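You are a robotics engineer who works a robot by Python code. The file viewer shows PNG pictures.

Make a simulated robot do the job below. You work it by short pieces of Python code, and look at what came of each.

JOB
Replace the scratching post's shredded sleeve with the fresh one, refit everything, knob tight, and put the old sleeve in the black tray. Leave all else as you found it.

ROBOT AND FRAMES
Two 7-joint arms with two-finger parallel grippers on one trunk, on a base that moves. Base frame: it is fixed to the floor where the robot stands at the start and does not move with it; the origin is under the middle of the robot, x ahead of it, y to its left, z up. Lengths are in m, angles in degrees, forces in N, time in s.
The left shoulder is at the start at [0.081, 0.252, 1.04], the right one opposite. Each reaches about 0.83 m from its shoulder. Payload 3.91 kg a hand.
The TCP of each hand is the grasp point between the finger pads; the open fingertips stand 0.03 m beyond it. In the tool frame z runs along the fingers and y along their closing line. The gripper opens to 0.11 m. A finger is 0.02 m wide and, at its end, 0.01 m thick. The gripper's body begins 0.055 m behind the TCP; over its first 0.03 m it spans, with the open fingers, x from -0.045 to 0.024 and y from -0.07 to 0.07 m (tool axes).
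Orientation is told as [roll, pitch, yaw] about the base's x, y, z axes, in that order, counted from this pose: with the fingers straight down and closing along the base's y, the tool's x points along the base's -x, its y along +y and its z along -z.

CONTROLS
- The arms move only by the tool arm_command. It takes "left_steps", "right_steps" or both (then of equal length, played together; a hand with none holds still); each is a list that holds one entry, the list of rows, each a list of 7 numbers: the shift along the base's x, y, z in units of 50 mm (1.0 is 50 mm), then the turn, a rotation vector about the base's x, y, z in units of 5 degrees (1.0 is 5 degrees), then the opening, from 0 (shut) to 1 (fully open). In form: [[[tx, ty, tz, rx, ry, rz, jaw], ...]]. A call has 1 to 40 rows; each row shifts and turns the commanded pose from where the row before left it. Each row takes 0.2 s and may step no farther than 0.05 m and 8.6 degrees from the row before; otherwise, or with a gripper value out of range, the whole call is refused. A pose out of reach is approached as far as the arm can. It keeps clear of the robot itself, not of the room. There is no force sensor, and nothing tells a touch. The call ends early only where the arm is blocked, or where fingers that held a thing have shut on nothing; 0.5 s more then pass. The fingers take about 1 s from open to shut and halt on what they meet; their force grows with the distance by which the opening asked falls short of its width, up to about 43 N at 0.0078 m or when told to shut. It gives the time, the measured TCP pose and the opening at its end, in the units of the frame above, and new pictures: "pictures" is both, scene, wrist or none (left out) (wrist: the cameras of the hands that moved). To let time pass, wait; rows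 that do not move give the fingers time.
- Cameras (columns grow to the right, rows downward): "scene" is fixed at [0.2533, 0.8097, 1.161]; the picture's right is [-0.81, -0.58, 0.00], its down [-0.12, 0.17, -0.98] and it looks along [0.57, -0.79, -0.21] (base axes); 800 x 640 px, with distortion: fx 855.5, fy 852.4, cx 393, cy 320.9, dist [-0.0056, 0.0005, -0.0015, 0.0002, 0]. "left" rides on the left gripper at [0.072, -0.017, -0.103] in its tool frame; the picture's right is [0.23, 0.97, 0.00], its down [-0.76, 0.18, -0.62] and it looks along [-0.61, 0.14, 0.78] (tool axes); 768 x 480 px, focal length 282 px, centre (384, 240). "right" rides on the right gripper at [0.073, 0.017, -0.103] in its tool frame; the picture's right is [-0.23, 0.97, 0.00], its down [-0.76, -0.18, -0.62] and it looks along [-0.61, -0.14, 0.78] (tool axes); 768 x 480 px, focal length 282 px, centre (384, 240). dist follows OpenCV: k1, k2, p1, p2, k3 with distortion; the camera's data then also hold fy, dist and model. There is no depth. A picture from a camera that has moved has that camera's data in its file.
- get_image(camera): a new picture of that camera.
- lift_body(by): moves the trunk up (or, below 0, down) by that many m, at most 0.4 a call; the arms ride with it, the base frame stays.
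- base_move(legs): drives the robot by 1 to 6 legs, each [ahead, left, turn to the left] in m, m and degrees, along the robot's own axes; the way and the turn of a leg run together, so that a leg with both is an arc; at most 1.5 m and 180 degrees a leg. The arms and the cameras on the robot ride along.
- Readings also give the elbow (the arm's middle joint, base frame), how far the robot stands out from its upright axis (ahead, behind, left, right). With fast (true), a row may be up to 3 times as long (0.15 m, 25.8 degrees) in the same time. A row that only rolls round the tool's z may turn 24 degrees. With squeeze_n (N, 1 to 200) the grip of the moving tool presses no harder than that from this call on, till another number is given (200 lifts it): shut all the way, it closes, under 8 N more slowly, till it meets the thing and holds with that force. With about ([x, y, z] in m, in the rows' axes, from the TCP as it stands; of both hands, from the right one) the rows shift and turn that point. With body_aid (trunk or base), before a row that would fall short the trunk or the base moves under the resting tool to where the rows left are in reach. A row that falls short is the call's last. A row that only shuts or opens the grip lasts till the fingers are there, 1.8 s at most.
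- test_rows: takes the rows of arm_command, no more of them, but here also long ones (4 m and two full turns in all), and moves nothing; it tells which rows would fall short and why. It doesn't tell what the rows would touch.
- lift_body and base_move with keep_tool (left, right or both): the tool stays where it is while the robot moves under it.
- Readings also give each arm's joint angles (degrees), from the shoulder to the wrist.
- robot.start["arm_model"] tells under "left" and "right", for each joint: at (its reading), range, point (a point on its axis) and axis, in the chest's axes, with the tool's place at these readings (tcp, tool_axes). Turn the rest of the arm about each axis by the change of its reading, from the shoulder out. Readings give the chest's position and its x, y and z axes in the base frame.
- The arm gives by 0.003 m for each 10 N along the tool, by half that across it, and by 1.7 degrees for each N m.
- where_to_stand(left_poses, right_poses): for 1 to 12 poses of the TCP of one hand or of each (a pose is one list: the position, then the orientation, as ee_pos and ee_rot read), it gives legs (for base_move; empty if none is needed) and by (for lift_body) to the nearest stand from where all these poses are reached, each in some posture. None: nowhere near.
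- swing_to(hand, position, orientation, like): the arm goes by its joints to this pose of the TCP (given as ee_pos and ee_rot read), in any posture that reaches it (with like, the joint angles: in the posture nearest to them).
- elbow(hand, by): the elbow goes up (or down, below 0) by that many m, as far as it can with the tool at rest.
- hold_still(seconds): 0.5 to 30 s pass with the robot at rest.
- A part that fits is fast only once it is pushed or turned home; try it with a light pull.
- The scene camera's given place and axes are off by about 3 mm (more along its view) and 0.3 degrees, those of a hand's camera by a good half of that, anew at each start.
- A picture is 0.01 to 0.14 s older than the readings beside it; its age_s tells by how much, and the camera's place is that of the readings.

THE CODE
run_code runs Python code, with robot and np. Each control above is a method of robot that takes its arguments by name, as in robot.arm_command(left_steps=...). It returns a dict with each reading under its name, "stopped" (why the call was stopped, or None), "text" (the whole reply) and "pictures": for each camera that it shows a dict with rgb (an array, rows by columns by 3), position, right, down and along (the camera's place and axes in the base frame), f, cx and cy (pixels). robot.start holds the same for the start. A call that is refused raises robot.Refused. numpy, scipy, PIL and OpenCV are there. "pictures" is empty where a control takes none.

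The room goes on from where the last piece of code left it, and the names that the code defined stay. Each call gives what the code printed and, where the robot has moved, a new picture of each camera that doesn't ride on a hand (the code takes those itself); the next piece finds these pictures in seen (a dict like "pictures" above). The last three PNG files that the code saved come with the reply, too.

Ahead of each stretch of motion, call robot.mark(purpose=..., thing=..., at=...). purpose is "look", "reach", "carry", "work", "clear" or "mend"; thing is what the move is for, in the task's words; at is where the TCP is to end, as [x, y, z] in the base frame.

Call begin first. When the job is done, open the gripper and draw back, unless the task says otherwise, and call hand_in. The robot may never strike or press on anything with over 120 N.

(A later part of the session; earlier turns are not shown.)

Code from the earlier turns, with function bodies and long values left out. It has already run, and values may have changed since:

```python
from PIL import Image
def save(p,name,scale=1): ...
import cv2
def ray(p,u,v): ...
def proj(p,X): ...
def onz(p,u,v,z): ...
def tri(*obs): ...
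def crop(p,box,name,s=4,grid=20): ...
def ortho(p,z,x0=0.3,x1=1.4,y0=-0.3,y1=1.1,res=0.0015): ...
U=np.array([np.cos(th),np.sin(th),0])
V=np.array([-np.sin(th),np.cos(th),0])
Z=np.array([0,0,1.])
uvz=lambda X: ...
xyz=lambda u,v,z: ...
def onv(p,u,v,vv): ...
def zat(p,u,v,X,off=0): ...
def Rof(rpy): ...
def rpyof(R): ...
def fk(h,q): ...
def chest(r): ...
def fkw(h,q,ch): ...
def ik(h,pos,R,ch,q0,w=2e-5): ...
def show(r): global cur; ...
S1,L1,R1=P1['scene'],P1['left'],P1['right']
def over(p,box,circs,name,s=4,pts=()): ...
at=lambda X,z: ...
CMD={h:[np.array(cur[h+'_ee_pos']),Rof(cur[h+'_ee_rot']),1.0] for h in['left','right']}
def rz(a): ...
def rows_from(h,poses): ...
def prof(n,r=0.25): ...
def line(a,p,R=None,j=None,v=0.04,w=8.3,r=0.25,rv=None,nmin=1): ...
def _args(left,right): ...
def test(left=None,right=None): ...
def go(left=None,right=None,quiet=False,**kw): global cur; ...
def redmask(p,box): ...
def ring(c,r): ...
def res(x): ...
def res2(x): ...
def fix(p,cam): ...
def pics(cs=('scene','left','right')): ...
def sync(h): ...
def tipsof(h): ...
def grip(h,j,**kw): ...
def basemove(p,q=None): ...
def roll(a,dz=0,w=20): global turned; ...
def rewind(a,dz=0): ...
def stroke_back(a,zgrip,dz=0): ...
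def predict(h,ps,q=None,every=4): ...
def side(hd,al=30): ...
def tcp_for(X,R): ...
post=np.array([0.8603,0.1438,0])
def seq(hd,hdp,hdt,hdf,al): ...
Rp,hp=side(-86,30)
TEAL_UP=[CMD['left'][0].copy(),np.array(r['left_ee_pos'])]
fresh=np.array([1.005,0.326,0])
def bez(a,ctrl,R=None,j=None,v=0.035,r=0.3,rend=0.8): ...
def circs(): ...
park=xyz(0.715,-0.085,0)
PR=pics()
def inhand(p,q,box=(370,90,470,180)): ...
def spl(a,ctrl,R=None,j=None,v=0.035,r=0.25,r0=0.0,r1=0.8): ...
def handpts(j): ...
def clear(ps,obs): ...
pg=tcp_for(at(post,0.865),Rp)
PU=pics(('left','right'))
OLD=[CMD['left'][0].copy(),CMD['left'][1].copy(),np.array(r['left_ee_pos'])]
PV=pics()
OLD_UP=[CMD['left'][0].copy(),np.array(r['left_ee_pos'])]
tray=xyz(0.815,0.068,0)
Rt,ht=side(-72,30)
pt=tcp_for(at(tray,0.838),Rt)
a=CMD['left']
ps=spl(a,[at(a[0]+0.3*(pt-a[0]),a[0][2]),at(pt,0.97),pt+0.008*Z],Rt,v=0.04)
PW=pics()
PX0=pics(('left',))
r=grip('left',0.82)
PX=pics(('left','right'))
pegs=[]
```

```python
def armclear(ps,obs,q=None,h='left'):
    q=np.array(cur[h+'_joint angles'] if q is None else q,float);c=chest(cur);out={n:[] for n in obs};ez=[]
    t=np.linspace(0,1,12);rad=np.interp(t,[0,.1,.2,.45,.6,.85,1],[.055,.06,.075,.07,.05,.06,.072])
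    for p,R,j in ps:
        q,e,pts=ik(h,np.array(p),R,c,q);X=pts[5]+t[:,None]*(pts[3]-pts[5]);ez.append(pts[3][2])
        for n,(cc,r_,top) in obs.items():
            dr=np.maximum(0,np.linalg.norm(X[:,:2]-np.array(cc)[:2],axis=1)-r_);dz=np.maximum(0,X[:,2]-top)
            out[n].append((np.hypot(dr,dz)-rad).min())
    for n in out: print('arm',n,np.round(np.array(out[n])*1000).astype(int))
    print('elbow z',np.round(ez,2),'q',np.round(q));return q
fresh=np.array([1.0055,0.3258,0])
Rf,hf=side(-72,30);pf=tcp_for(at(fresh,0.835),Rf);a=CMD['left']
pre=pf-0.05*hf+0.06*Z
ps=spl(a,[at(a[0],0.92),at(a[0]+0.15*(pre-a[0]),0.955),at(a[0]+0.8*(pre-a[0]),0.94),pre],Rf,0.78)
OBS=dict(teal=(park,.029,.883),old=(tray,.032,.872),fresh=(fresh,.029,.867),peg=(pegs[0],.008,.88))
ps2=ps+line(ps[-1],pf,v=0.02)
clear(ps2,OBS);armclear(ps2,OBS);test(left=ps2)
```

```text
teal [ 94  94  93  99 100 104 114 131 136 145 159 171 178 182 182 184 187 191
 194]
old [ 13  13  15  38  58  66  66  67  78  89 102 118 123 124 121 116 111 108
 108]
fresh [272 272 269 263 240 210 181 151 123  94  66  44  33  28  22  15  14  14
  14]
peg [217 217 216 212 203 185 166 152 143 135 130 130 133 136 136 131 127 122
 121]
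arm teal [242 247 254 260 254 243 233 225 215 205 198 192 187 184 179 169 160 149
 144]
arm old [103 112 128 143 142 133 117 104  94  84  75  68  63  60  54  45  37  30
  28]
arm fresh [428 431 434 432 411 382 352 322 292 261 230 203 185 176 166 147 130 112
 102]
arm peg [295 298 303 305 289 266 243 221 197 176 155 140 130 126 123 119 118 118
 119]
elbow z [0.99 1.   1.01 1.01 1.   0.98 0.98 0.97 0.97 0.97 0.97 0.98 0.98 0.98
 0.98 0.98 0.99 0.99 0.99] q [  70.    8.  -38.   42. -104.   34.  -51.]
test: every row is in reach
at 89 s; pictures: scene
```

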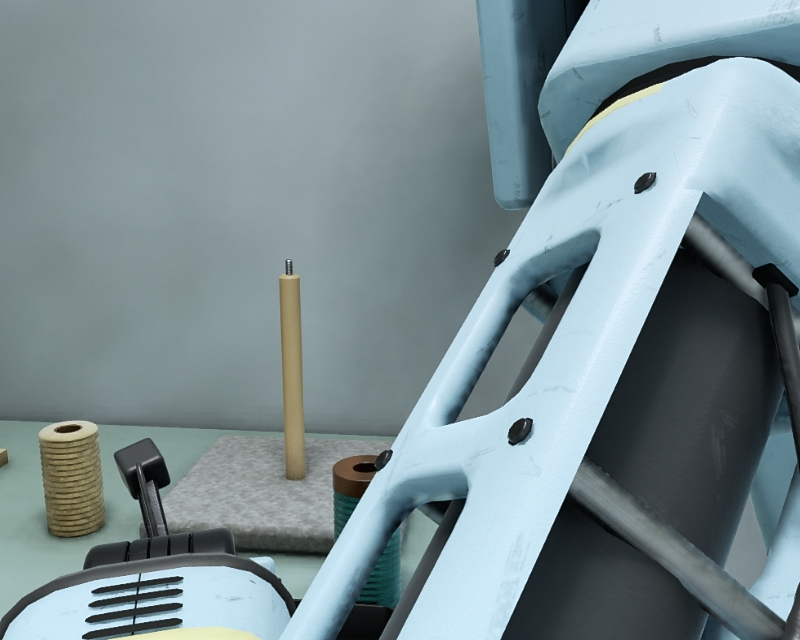

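```python
robot.mark(purpose='reach',thing='fresh sleeve',at=[float(x) for x in pf])
r=go(left=ps)
r=robot.elbow(hand='left',by=0.085);show(r)
PY=pics()
def fc(): return [(at(fresh,.867),.0285),(at(fresh,.867),.0115),(at(fresh,.759),.029)]
over(PY['left'],(234,60,534,300),fc(),'a.png',4,tipsof('left'));over(PY['right'],(300,0,680,220),fc(),'b.png',4)
def hole(p,box,thr=None):
    g=cv2.cvtColor(np.asarray(p['rgb']).astype(np.uint8),cv2.COLOR_RGB2GRAY)[box[1]:box[3],box[0]:box[2]];s=4
    g=cv2.resize(g,None,fx=s,fy=s,interpolation=cv2.INTER_CUBIC)
    if thr is None: thr=0.62*np.percentile(g,80)
    cs=cv2.findContours((g<thr).astype(np.uint8),cv2.RETR_EXTERNAL,cv2.CHAIN_APPROX_NONE)[0]
    c=max(cs,key=cv2.contourArea)[:,0];return (c+.5)/s-.5+np.array(box[:2])
def fitcirc(X):
    A=np.c_[2*X[:,:2],np.ones(len(X))];s=np.linalg.lstsq(A,(X[:,:2]**2).sum(1),rcond=None)[0];r=np.sqrt(s[2]+s[0]**2+s[1]**2)
    return s[:2],r,np.std(np.linalg.norm(X[:,:2]-s[:2],axis=1))
def holez(p,box,z,thr=None): return fitcirc(np.array([onz(p,u,v,z) for u,v in hole(p,box,thr)[::6]]))
print('old over rod',holez(PV['left'],(350,136,450,226),0.897+OLD_UP[1][2]-OLD[2][2]),post)
u,v=proj(PY['left'],at(fresh,.867)).astype(int);print('fresh',holez(PY['left'],(u-28,v-28,u+28,v+28),.867),fresh)
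```

```text
t 92.6 left [0.9642, 0.3641, 0.8981] [-0.3, 60.2, 136.2] open 0.0875 err mm [-0.1 -1.  -0.9] deg [-0.  -0.2  0.1] q [64.8, 21.7, -40.7, 69.4, -115.0, 39.4, -27.7] elb [0.7746 0.2551 0.9821]
t 94.2 stopped None
left [0.9646, 0.364, 0.8977] [-0.2, 60.1, 136.5] open 0.0875 q [84.8, 31.6, -81.6, 69.4, -94.9, 18.0, -15.7] elbow uvz [0.8276 0.2818 1.0675]
right [0.7528, 0.1131, 1.3359] [-0.3, -12.1, 31.9] open 0.038 q [143.8, 26.5, -80.2, 80.8, -68.5, 106.9, -150.7] elbow uvz [ 0.4443 -0.3942  1.37  ]
chest [0.3024, 0.2382, 1.2004] [0.9367, -0.0029, -0.35] base [0.2755, 0.2411, 0.3] [0.749, 0.28, 0.473, 0.447] [-0.451, 0.063]
old over rod (array([0.8594, 0.1441]), np.float64(0.011221324806305015), np.float64(0.00010847346931490405)) [0.8603 0.1438 0.    ]
fresh (array([1.0079, 0.3249]), np.float64(0.012440936332220405), np.float64(0.0006701084965061632)) [1.0055 0.3258 0.    ]
at 94 s; pictures: scene, a.png, b.png
```

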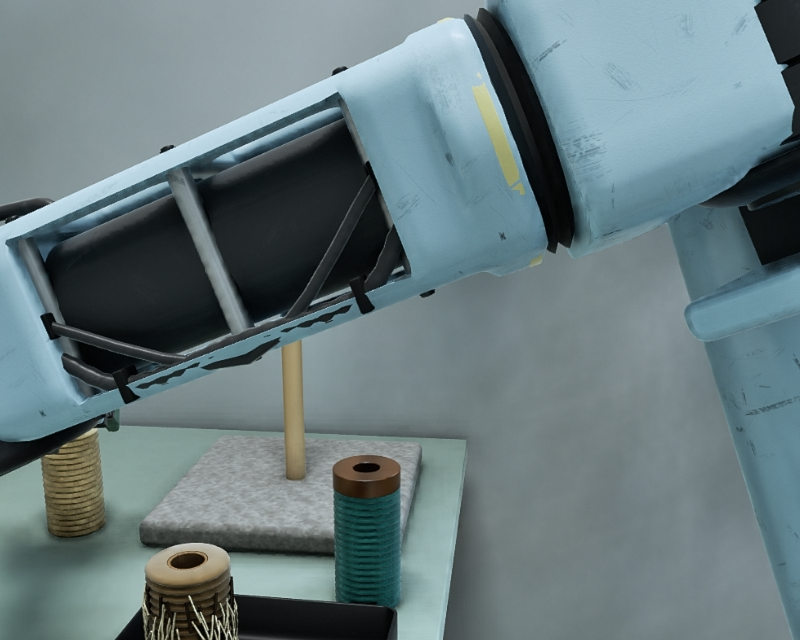

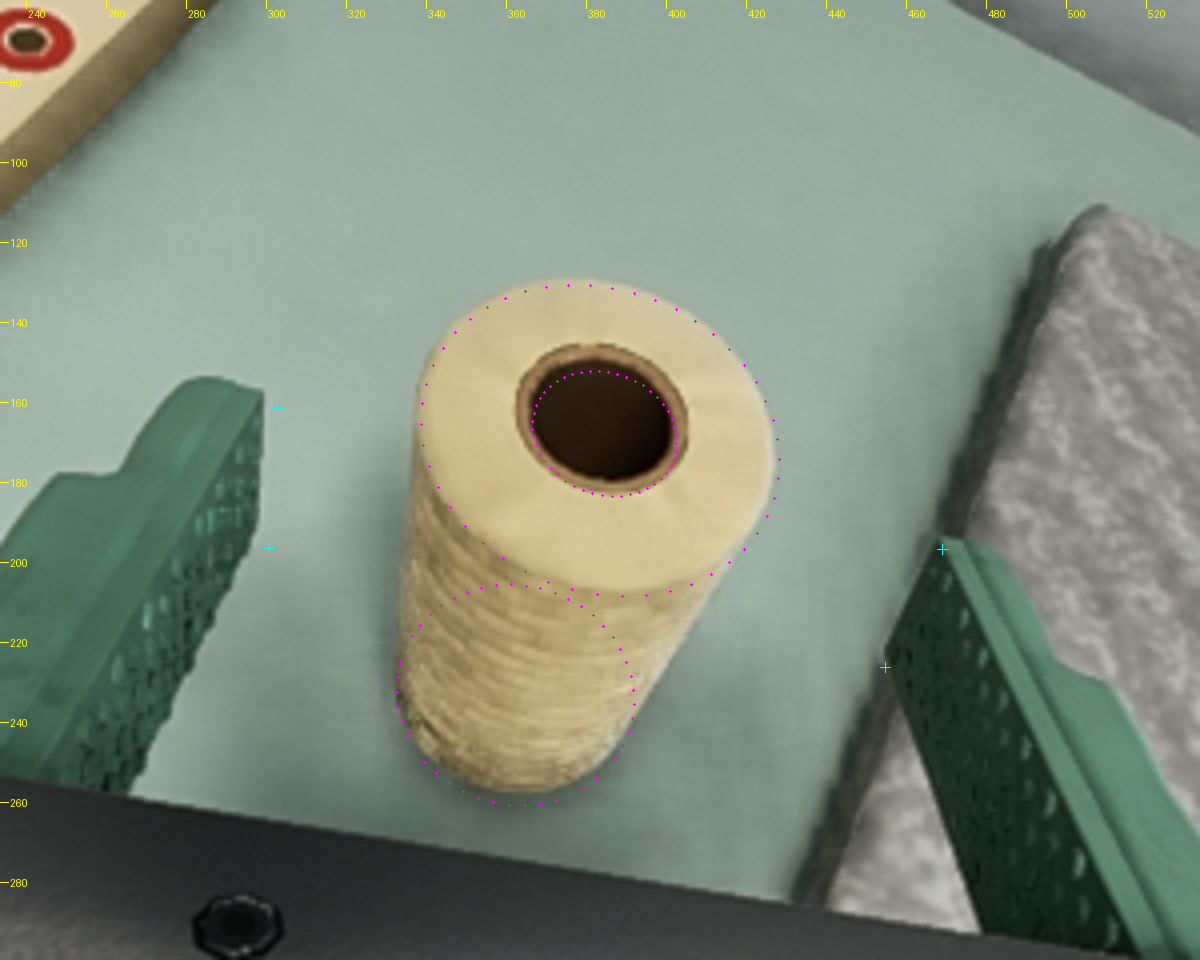

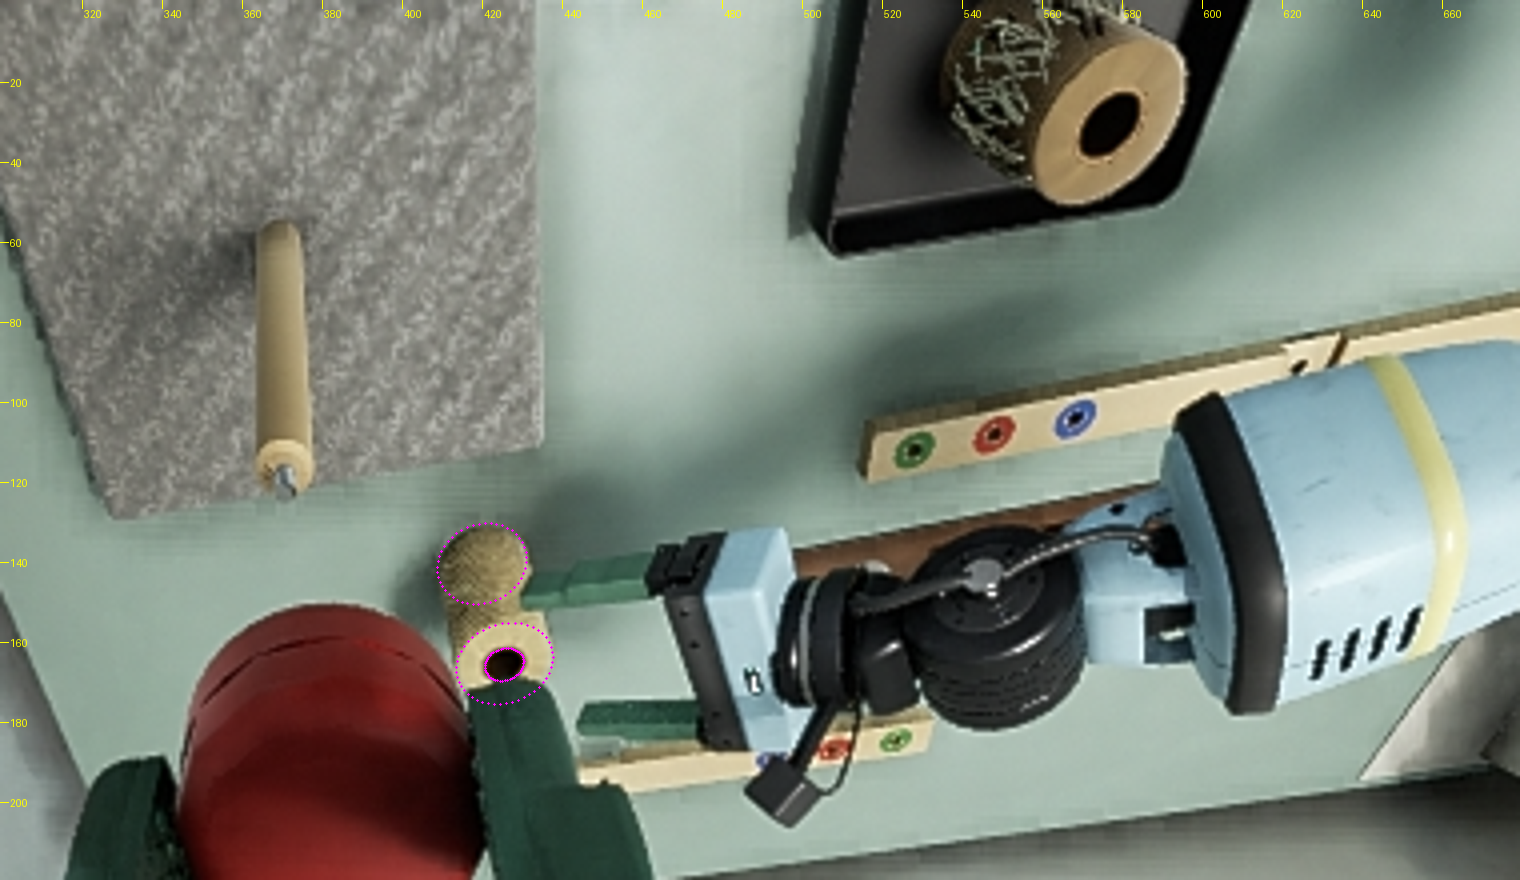

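```python
ps=line(CMD['left'],pf+0.0005*hf+0.0005*Z,j=0.68,v=0.022)
armclear(ps,OBS)
if test(left=ps): r=go(left=ps)
PZ=pics(('left','right'))
def nomcam(p):
    q=dict(PV['left']);q['rgb']=p['rgb'];return q
ZREF=0.897+OLD_UP[1][2]-OLD[2][2]
def holeoff(p,box=(345,130,455,232)):
    o=[]
    for x in(PV['left'],p):
        g=cv2.cvtColor(np.asarray(x['rgb']).astype(np.uint8),cv2.COLOR_RGB2GRAY)[box[1]:box[3],box[0]:box[2]]
        o.append(holez(nomcam(x),box,ZREF,0.45*np.percentile(g,80)))
    d=np.r_[o[1][0]-o[0][0],0];print('ahead %.1f side %.1f mm; radii'%(d@hp*1000,d@Rp[:,1]*1000),o[0][1:],o[1][1:]);return d
holeoff(PZ['left'])
Image.fromarray(np.hstack([np.asarray(crop(q['left'],(280,80,520,300),None,3)) for q in(PV,PZ)])).save('b.png')
```

```text
arm teal [198 188 177 165 158]
arm old [87 75 64 52 47]
arm fresh [166 147 129 112 102]
arm peg [123 118 115 115 116]
elbow z [1.06 1.05 1.04 1.03 1.03] q [ 78.  15. -67.  42. -77.  23. -51.]
test: every row is in reach
t 95.6 left [1.0007, 0.3305, 0.8385] [0.2, 60.1, 136.4] open 0.0766 err mm [-0.1  0.3 -1. ] deg [-0.1 -0.  -0.2] q [78.0, 14.2, -67.5, 41.5, -75.6, 22.7, -52.3] elb [0.7919 0.1906 1.026 ]
ahead 1.1 side 2.2 mm; radii (np.float64(0.011047086796119461), np.float64(9.647361860966243e-05)) (np.float64(0.011551539559945936), np.float64(0.00013082963540185454))
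at 96 s; pictures: scene, b.png
```

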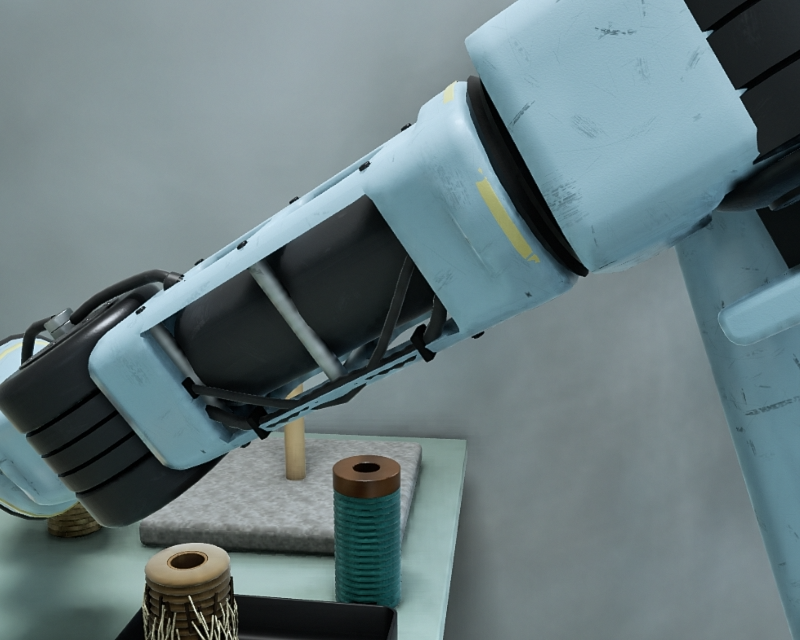

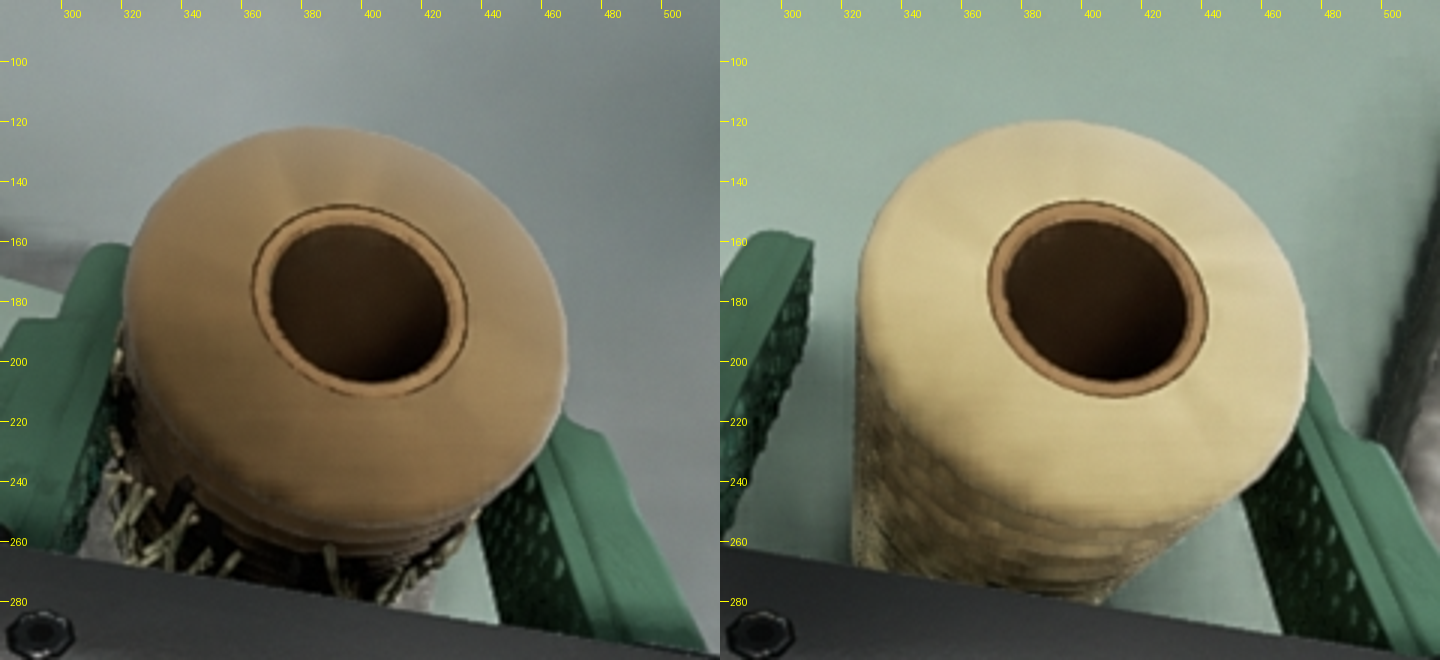

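```python
a=CMD['left'];p=a[0]+0.0019*Rf[:,1]+0.001*Z
r=go(left=[[p,a[1],0.62],[p,a[1],0]])
PZ1=pics(('left',));holeoff(PZ1['left'])
Image.fromarray(np.hstack([np.asarray(crop(q['left'],(280,80,520,300),None,3)) for q in(PV,PZ1)])).save('b.png')
a=CMD['left'];up=OLD_UP[0]
ps=spl(a,[at(a[0],1.0),at(a[0]+0.35*(up-a[0]),up[2]+0.012),at(a[0]+0.85*(up-a[0]),up[2]+0.008),up],Rp,v=0.04,r0=0.15,r1=0.9)
for w in ps: print(np.round(uvz(w[0]),3),end=' ')
print();armclear(ps,OBS);test(left=ps)
```

```text
t 96.8 left [1.0011, 0.3305, 0.8387] [0.2, 60.1, 136.4] open 0.0563 err mm [ 1.6  1.6 -1.8] deg [-0.1 -0.  -0.2] q [78.2, 14.7, -68.3, 42.6, -76.2, 22.3, -50.9] elb [0.7951 0.1919 1.0303]
ahead -0.4 side 0.1 mm; radii (np.float64(0.011047086796119461), np.float64(9.647361860966243e-05)) (np.float64(0.011248478597198233), np.float64(9.87802290335038e-05))
[ 1.036 -0.186  0.852] [ 1.035 -0.186  0.875] [ 1.034 -0.187  0.909] [ 1.03  -0.188  0.948] [ 1.025 -0.191  0.987] [ 1.016 -0.194  1.025] [ 1.003 -0.2    1.061] [ 0.983 -0.209  1.094] [ 0.956 -0.22   1.12 ] [ 0.923 -0.234  1.134] [ 0.887 -0.249  1.134] [ 0.856 -0.263  1.131] [ 0.835 -0.271  1.127] [ 0.825 -0.276  1.125] 
arm teal [164 175 192 214 237 258 277 292 302 301 290 278 270 265]
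arm old [ 57  75 102 132 162 191 217 240 259 267 265 260 256 253]
arm fresh [108 120 142 171 202 234 266 296 321 334 338 341 343 344]
arm peg [120 128 145 166 192 220 249 279 305 325 330 329 327 326]
elbow z [1.03 1.05 1.07 1.09 1.11 1.13 1.14 1.16 1.18 1.18 1.19 1.19 1.18 1.18] q [ 108.   19.  -82.   91. -112.   40.   23.]
test: every row is in reach
at 97 s; pictures: scene, b.png
```

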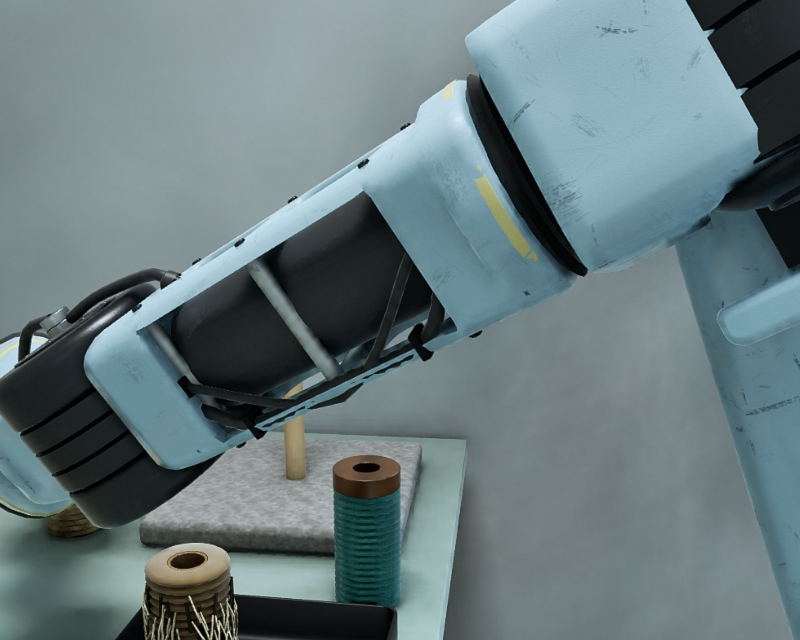

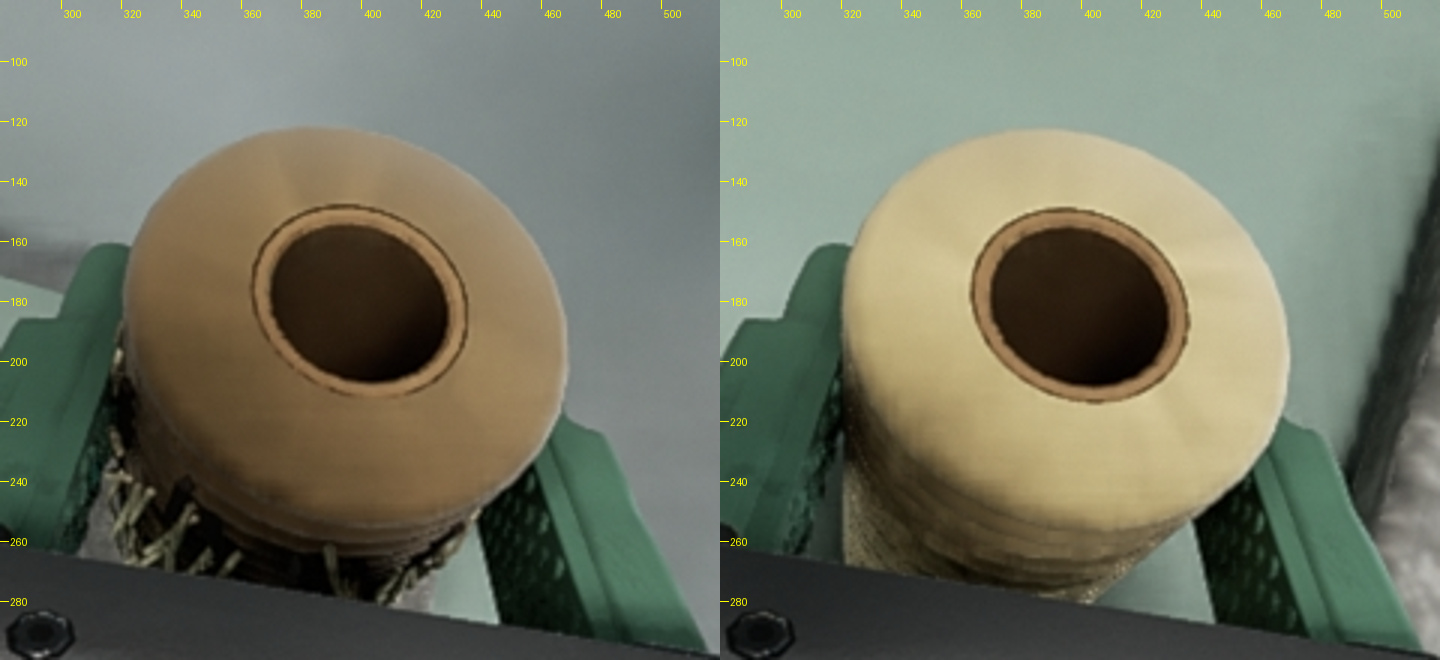

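```python
robot.mark(purpose='carry',thing='fresh sleeve',at=[float(x) for x in OLD[0]])
r=go(left=ps)
QA=pics();holeoff(QA['left']);basemove(QA['scene'])
def edges(p,rows,u0,u1,ch_=2):
    a=np.asarray(p['rgb']).astype(float)[rows[0]:rows[1],u0:u1,ch_].mean(0);bg=(a[:3].mean()+a[-3:].mean())/2
    d=np.abs(a-bg);i=np.where(d>0.35*d.max())[0];l,r_=i[0],i[-1]
    tl=d[l:l+3].max()/2;tr=d[r_-2:r_+1].max()/2
    l=np.where(d>tl)[0][0];r_=np.where(d>tr)[0][-1]
    L_=u0+l-(d[l]-tl)/(d[l]-d[l-1]);Rr=u0+r_+(d[r_]-tr)/(d[r_]-d[r_+1]);return round((L_+Rr)/2,2),round(Rr-L_,2)
for rows in[(215,225),(228,238),(284,294),(324,334),(384,394)]: print(rows,edges(QA['scene'],rows,250,330))
crop(QA['scene'],(230,180,350,320),'a.png',7,10)
Image.fromarray(np.hstack([np.asarray(crop(q['right'],(335,45,405,155),None,8,10)) for q in(PV,QA)])).save('b.png')
```

```text
t 100.1 left [0.8563, 0.1491, 1.1253] [-0.6, 59.9, 121.8] open 0.0558 err mm [-0.3 -0.5  0.3] deg [ 0.2 -0.2 -0.1] q [110.7, 19.0, -85.4, 91.2, -111.2, 37.5, 24.4] elb [0.8371 0.1963 1.195 ]
ahead -0.4 side 0.0 mm; radii (np.float64(0.011047086796119461), np.float64(9.647361860966243e-05)) (np.float64(0.011263694155369527), np.float64(0.00012343003522723197))
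base shift px [array([ 1.  , -0.21,  0.7 ]), array([-13.45,  -2.88,   0.15]), array([-0.8 , -0.91,  0.44])]
(215, 225) (np.float64(286.57), np.float64(53.94))
(228, 238) (np.float64(286.88), np.float64(53.35))
(284, 294) (np.float64(289.28), np.float64(20.34))
(324, 334) (np.float64(290.58), np.float64(20.34))
(384, 394) (np.float64(292.49), np.float64(19.94))
at 100 s; pictures: scene, a.png, b.png
```

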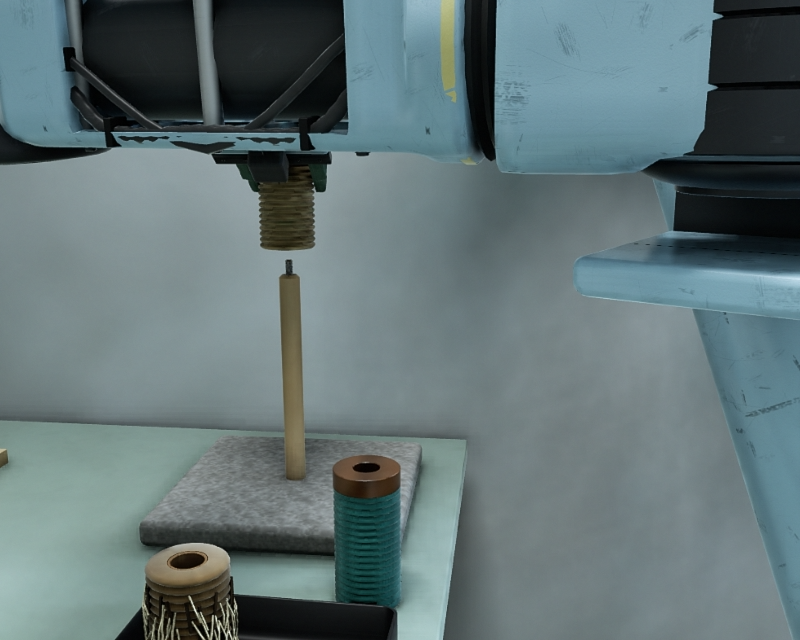

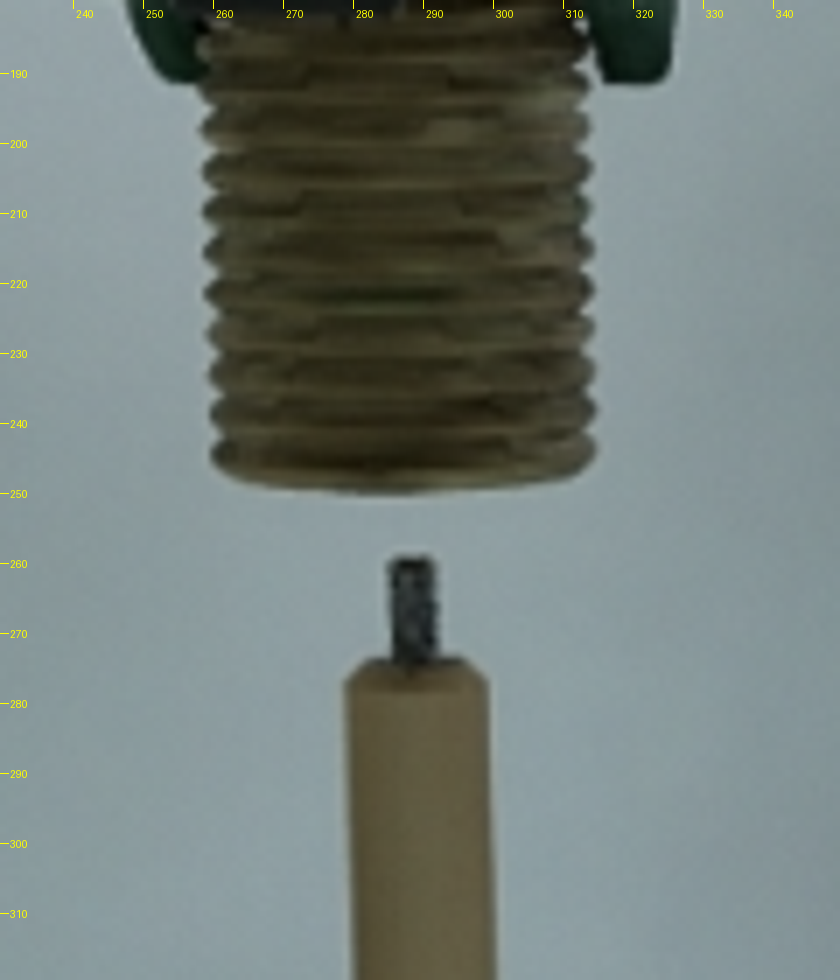

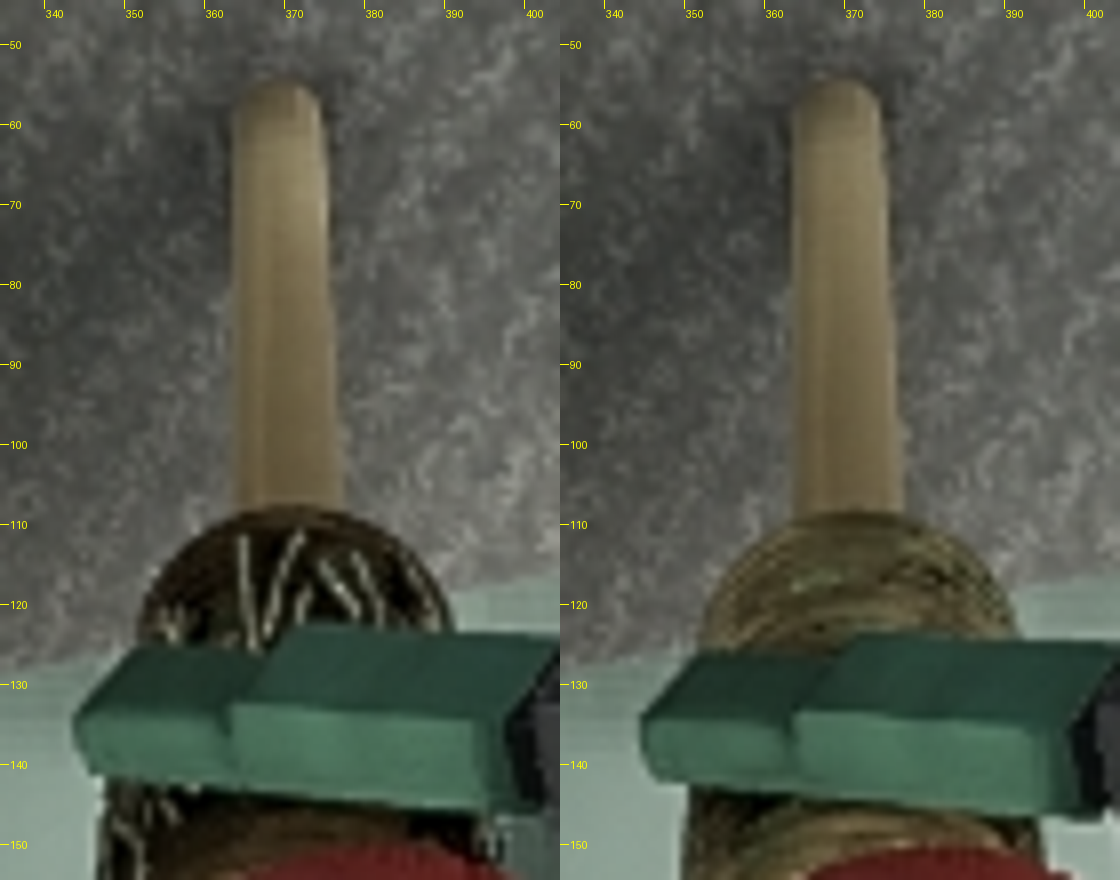

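```python
a=CMD['left'];c=a[0]-0.0006*U-0.0008*V
ps=[[c-0.006*Z,a[1],0]];ps+=line(ps[-1],c-0.05*Z,v=0.008,r=0.1)
r=go(left=ps)
QB=pics();holeoff(QB['left']);basemove(QB['scene'])
for rows in[(250,260),(275,285),(324,334),(384,394)]: print(rows,edges(QB['scene'],rows,250,330))
crop(QB['scene'],(230,190,350,330),'a.png',7,10)
```

```text
t 101.7 left [0.8564, 0.1488, 1.0741] [-0.6, 59.9, 121.9] open 0.0558 err mm [-0.   0.1 -0.9] deg [ 0.2 -0.2  0. ] q [105.1, 18.9, -86.7, 91.2, -117.8, 34.7, 26.1] elb [0.8403 0.1941 1.1653]
ahead -0.4 side 0.0 mm; radii (np.float64(0.011047086796119461), np.float64(9.647361860966243e-05)) (np.float64(0.011259225367492846), np.float64(0.00011490712375144714))
base shift px [array([ 1.04, -0.2 ,  0.72]), array([-13.31,  -2.89,   0.18]), array([-0.64, -0.97,  0.44])]
(250, 260) (np.float64(288.74), np.float64(53.75))
(275, 285) (np.float64(289.41), np.float64(53.28))
(324, 334) (np.float64(290.57), np.float64(20.32))
(384, 394) (np.float64(292.49), np.float64(19.89))
at 102 s; pictures: scene, a.png
```

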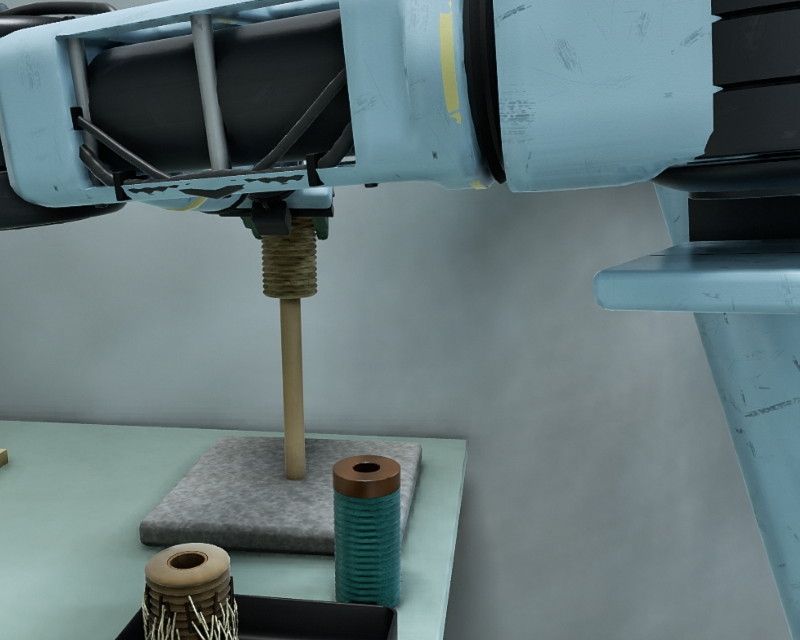

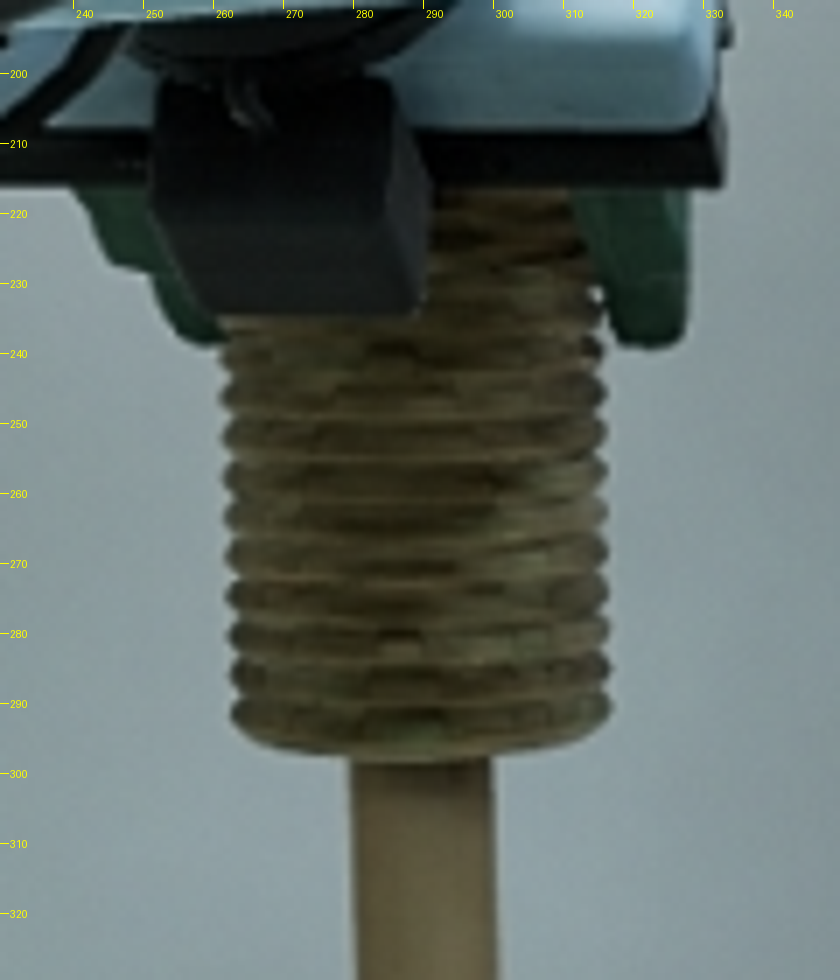

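```python
a=CMD['left'];c=a[0]+0.0003*U
ps=line(a,at(c,0.97),v=0.018,r=0.15)
armclear(ps+line(ps[-1],at(c,0.869)),OBS)
r=go(left=ps)
QC=pics()
if abs(r['left_ee_pos'][2]-0.97)<0.003 and not r['stopped']:
    r=go(left=line(CMD['left'],at(c,OLD[0][2]-0.0008),v=0.018,r=0.3))
QD=pics();basemove(QD['scene'])
Image.fromarray(np.hstack([np.asarray(crop(q['left'],(280,80,520,300),None,3)) for q in(QC,QD)])).save('b.png')
crop(QD['right'],(300,0,500,190),'c.png',5)
```

```text
arm teal [214 199 184 170 155 140 131 104  72  47]
arm old [217 203 189 175 161 146 138 112  81  57]
arm fresh [300 288 276 265 254 242 234 214 192 177]
arm peg [307 301 295 289 284 279 277 268 257 251]
elbow z [1.16 1.15 1.14 1.13 1.12 1.11 1.1  1.08 1.06 1.05] q [  85.   14.  -92.   76. -135.   18.   25.]
t 103.6 left [0.8561, 0.1487, 0.9714] [-0.3, 60.0, 122.1] open 0.0558 err mm [-0.6 -0.1  1.4] deg [ 0.1 -0.1 -0. ] q [94.8, 17.8, -90.1, 86.8, -129.1, 27.0, 28.0] elb [0.8289 0.1943 1.1028]
t 105.6 left [0.8566, 0.1482, 0.8677] [-0.3, 59.9, 122.2] open 0.0558 err mm [-0.1 -0.6 -0.5] deg [ 0.2 -0.1  0.1] q [85.1, 14.2, -92.9, 75.8, -135.2, 17.2, 25.7] elb [0.8062 0.185  1.0517]
base shift px [array([ 0.98, -0.29,  0.82]), array([2.55, 1.7 , 0.18]), array([-0.72, -1.  ,  0.44])]
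at 106 s; pictures: scene, b.png, c.png
```

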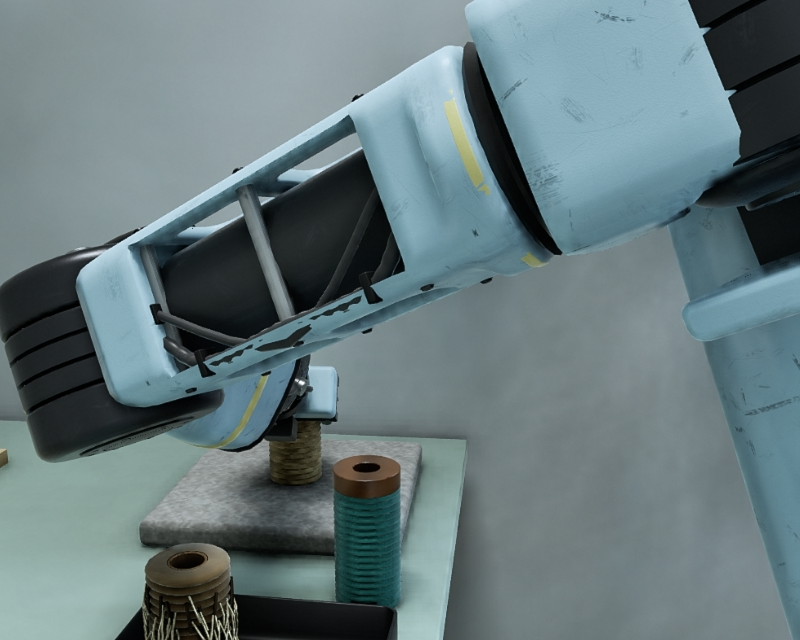

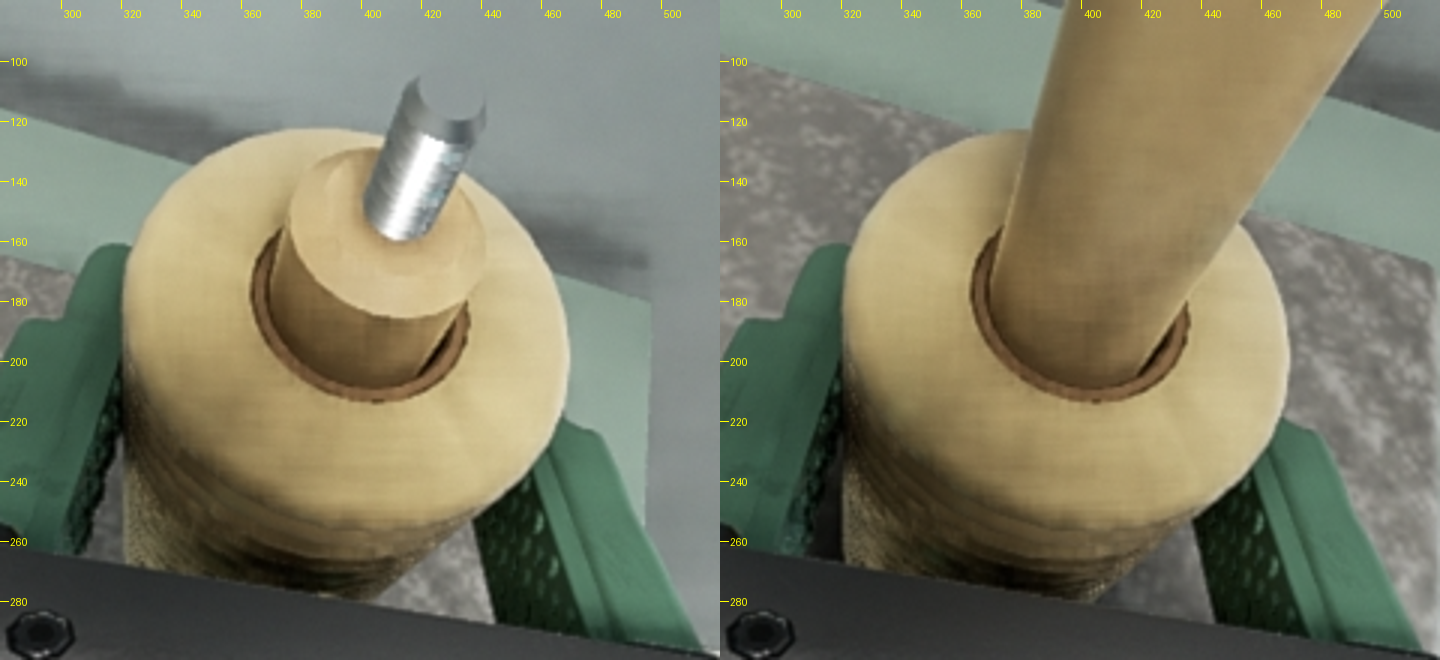

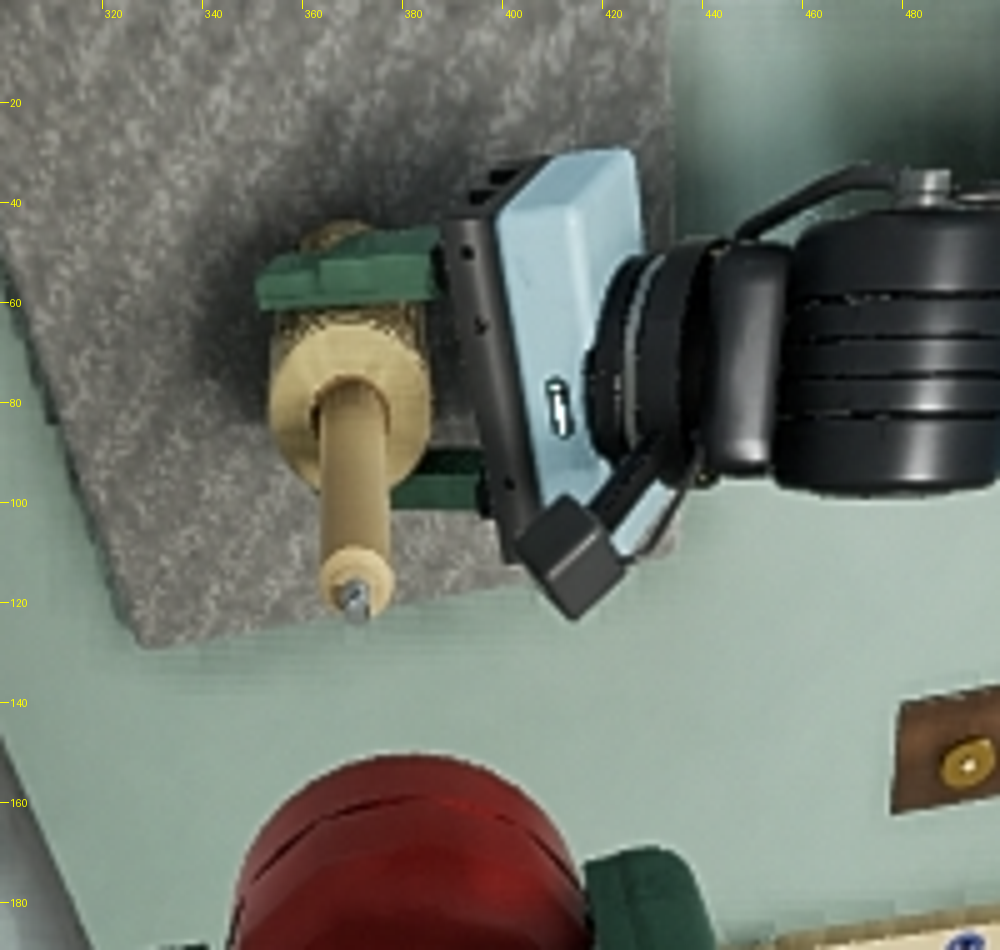

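```python
robot.mark(purpose='clear',thing='fresh sleeve',at=[float(x) for x in at(pg-0.06*hp,0.95)])
FRESH_C=CMD['left'][0].copy()
r=grip('left',0.78)
OBS=dict(teal=(park,.029,.883),old=(tray,.032,.872),fresh=(post,.029,.897),rod=(post,.011,1.032))
a=CMD['left']
for hd in(-80,-86,-92):
    Rk2,hk2=side(hd,30);pk2=tcp_for(at(park,0.8275),Rk2)
    ps=spl(a,[a[0]-0.045*hp+0.02*Z,at(a[0]-0.06*hp,0.955),at(pk2-0.005*hk2,0.96),at(pk2-0.01*hk2,0.91),pk2],Rk2,0.78,r0=.2,r1=.7,v=0.03)
    print(hd);clear(ps,OBS);q=armclear(ps,dict(old=OBS['old']))
    up=TEAL_UP[0];armclear(bez(ps[-1],[at(pk2,1.04),at(up+0.65*(pk2-up),up[2]),up],Rp),{},q)
```

```text
t 106.4 left [0.8566, 0.148, 0.8678] [-0.3, 59.9, 122.0] open 0.086 err mm [-0.1 -0.8 -0.4] deg [ 0.2 -0.1 -0.1] q [85.1, 14.2, -92.9, 75.7, -135.1, 17.2, 25.7] elb [0.8062 0.185  1.0517]
-80
teal [51 45 36 49 59 59 62 63 58 49 34 14 14 14 14 14]
old [101  99 103 118 130 128 123 112 100  87  68  46  30  25  25  26]
fresh [ 14  14  16  26  42  62  84 107 130 154 172 169 167 164 163 162]
rod [ 30  32  34  40  46  62  84 110 137 164 187 187 185 182 181 180]
arm old [ 58  58  65  85 101 107 108 110 114 119 115  96  78  67  61  58]
elbow z [1.05 1.05 1.06 1.07 1.07 1.07 1.06 1.05 1.04 1.04 1.   0.96 0.94 0.93
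 0.92 0.92] q [  33.   35.  -56.  120. -164.   37.   17.]
elbow z [0.92 0.92 0.93 0.94 0.94 0.95 0.96 0.98 0.99 1.01 1.02 1.03 1.05 1.05
 1.06 1.06] q [  84.    8.  -49.   91. -127.   63.    6.]
-86
teal [51 45 36 49 59 58 62 63 56 48 34 14 14 14 14 14]
old [101  99 103 118 130 127 121 114 102  88  68  44  23  16  18  18]
fresh [ 14  14  16  26  42  61  82 104 126 149 166 163 161 159 157 156]
rod [ 30  32  34  40  45  60  82 107 132 159 181 181 179 177 175 174]
arm old [ 58  58  65  84 102 108 110 111 114 118 114  92  70  56  47  43]
elbow z [1.05 1.05 1.06 1.07 1.07 1.07 1.07 1.06 1.06 1.05 1.04 1.03 1.   0.98
 0.97 0.97] q [  49.   42.  -73.  119. -164.   30.   28.]
elbow z [0.97 0.97 0.98 0.99 1.   1.02 1.03 1.04 1.06 1.07 1.08 1.09 1.1  1.11
 1.11 1.11] q [  94.   15.  -64.   91. -120.   53.   14.]
-92
teal [51 45 36 49 59 58 62 63 55 47 34 14 14 14 14 14]
old [101  99 103 118 130 127 120 112 104  90  69  44  20  13  14  15]
fresh [ 14  14  16  26  41  59  80 101 123 145 161 158 156 154 152 151]
rod [ 30  32  34  40  44  58  80 103 128 154 176 176 174 172 170 169]
arm old [ 58  58  65  84 103 109 112 113 115 117 111  88  65  46  34  29]
elbow z [1.05 1.05 1.05 1.07 1.08 1.08 1.08 1.08 1.07 1.07 1.06 1.05 1.03 1.02
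 1.01 1.01] q [  63.   44.  -87.  117. -163.   22.   34.]
elbow z [1.01 1.02 1.02 1.04 1.05 1.07 1.08 1.1  1.12 1.13 1.14 1.15 1.16 1.16
 1.16 1.16] q [ 104.   18.  -78.   91. -114.   43.   21.]
at 106 s; pictures: scene
```

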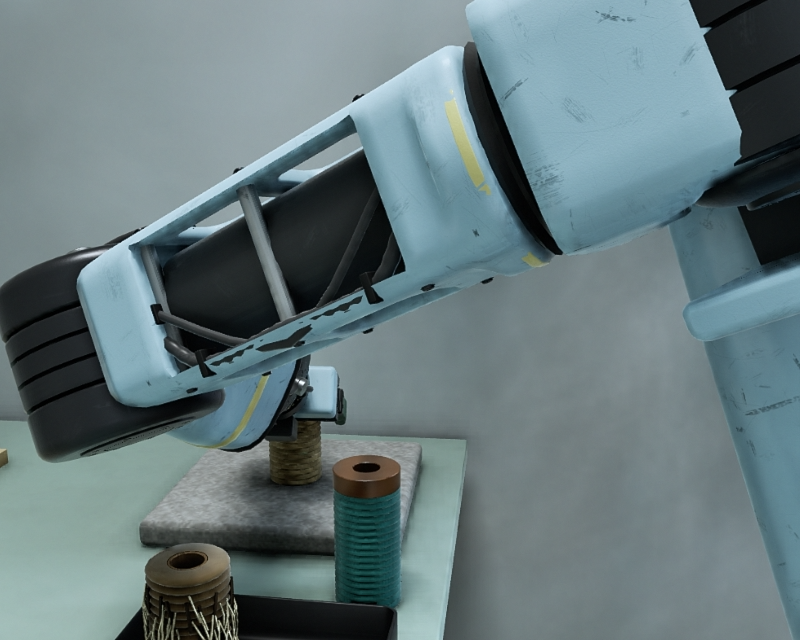

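```python
Rk2,hk2=side(-91,30);pk2=tcp_for(at(park+np.array([-.0007,-.0004,0]),0.828),Rk2)
ps=spl(a,[a[0]-0.045*hp+0.02*Z,at(a[0]-0.06*hp,0.955),at(pk2-0.003*hk2,0.96),at(pk2-0.005*hk2,0.91),pk2],Rk2,0.78,r0=.15,r1=.65,v=0.028)
robot.mark(purpose='reach',thing='teal sleeve with the top cap',at=[float(x) for x in pk2])
if test(left=ps): r=go(left=ps)
QE=pics()
print(inhand(PR['left'],QE['left']))
Image.fromarray(np.hstack([np.asarray(crop(q['left'],(280,40,540,320),None,3)) for q in(PR,QE)])).save('b.png')
crop(QE['right'],(300,0,700,170),'c.png',4)
```

```text
test: every row is in reach
t 110.3 left [0.6646, 0.2701, 0.8322] [-0.3, 60.0, 117.3] open 0.086 err mm [-0.9 -1.   0.2] deg [ 0.1 -0.1  0.2] q [48.2, 42.1, -69.3, 117.5, -150.4, 28.0, 12.1] elb [0.7291 0.392  0.9634]
[-1.56 -0.51]
at 110 s; pictures: scene, b.png, c.png
```

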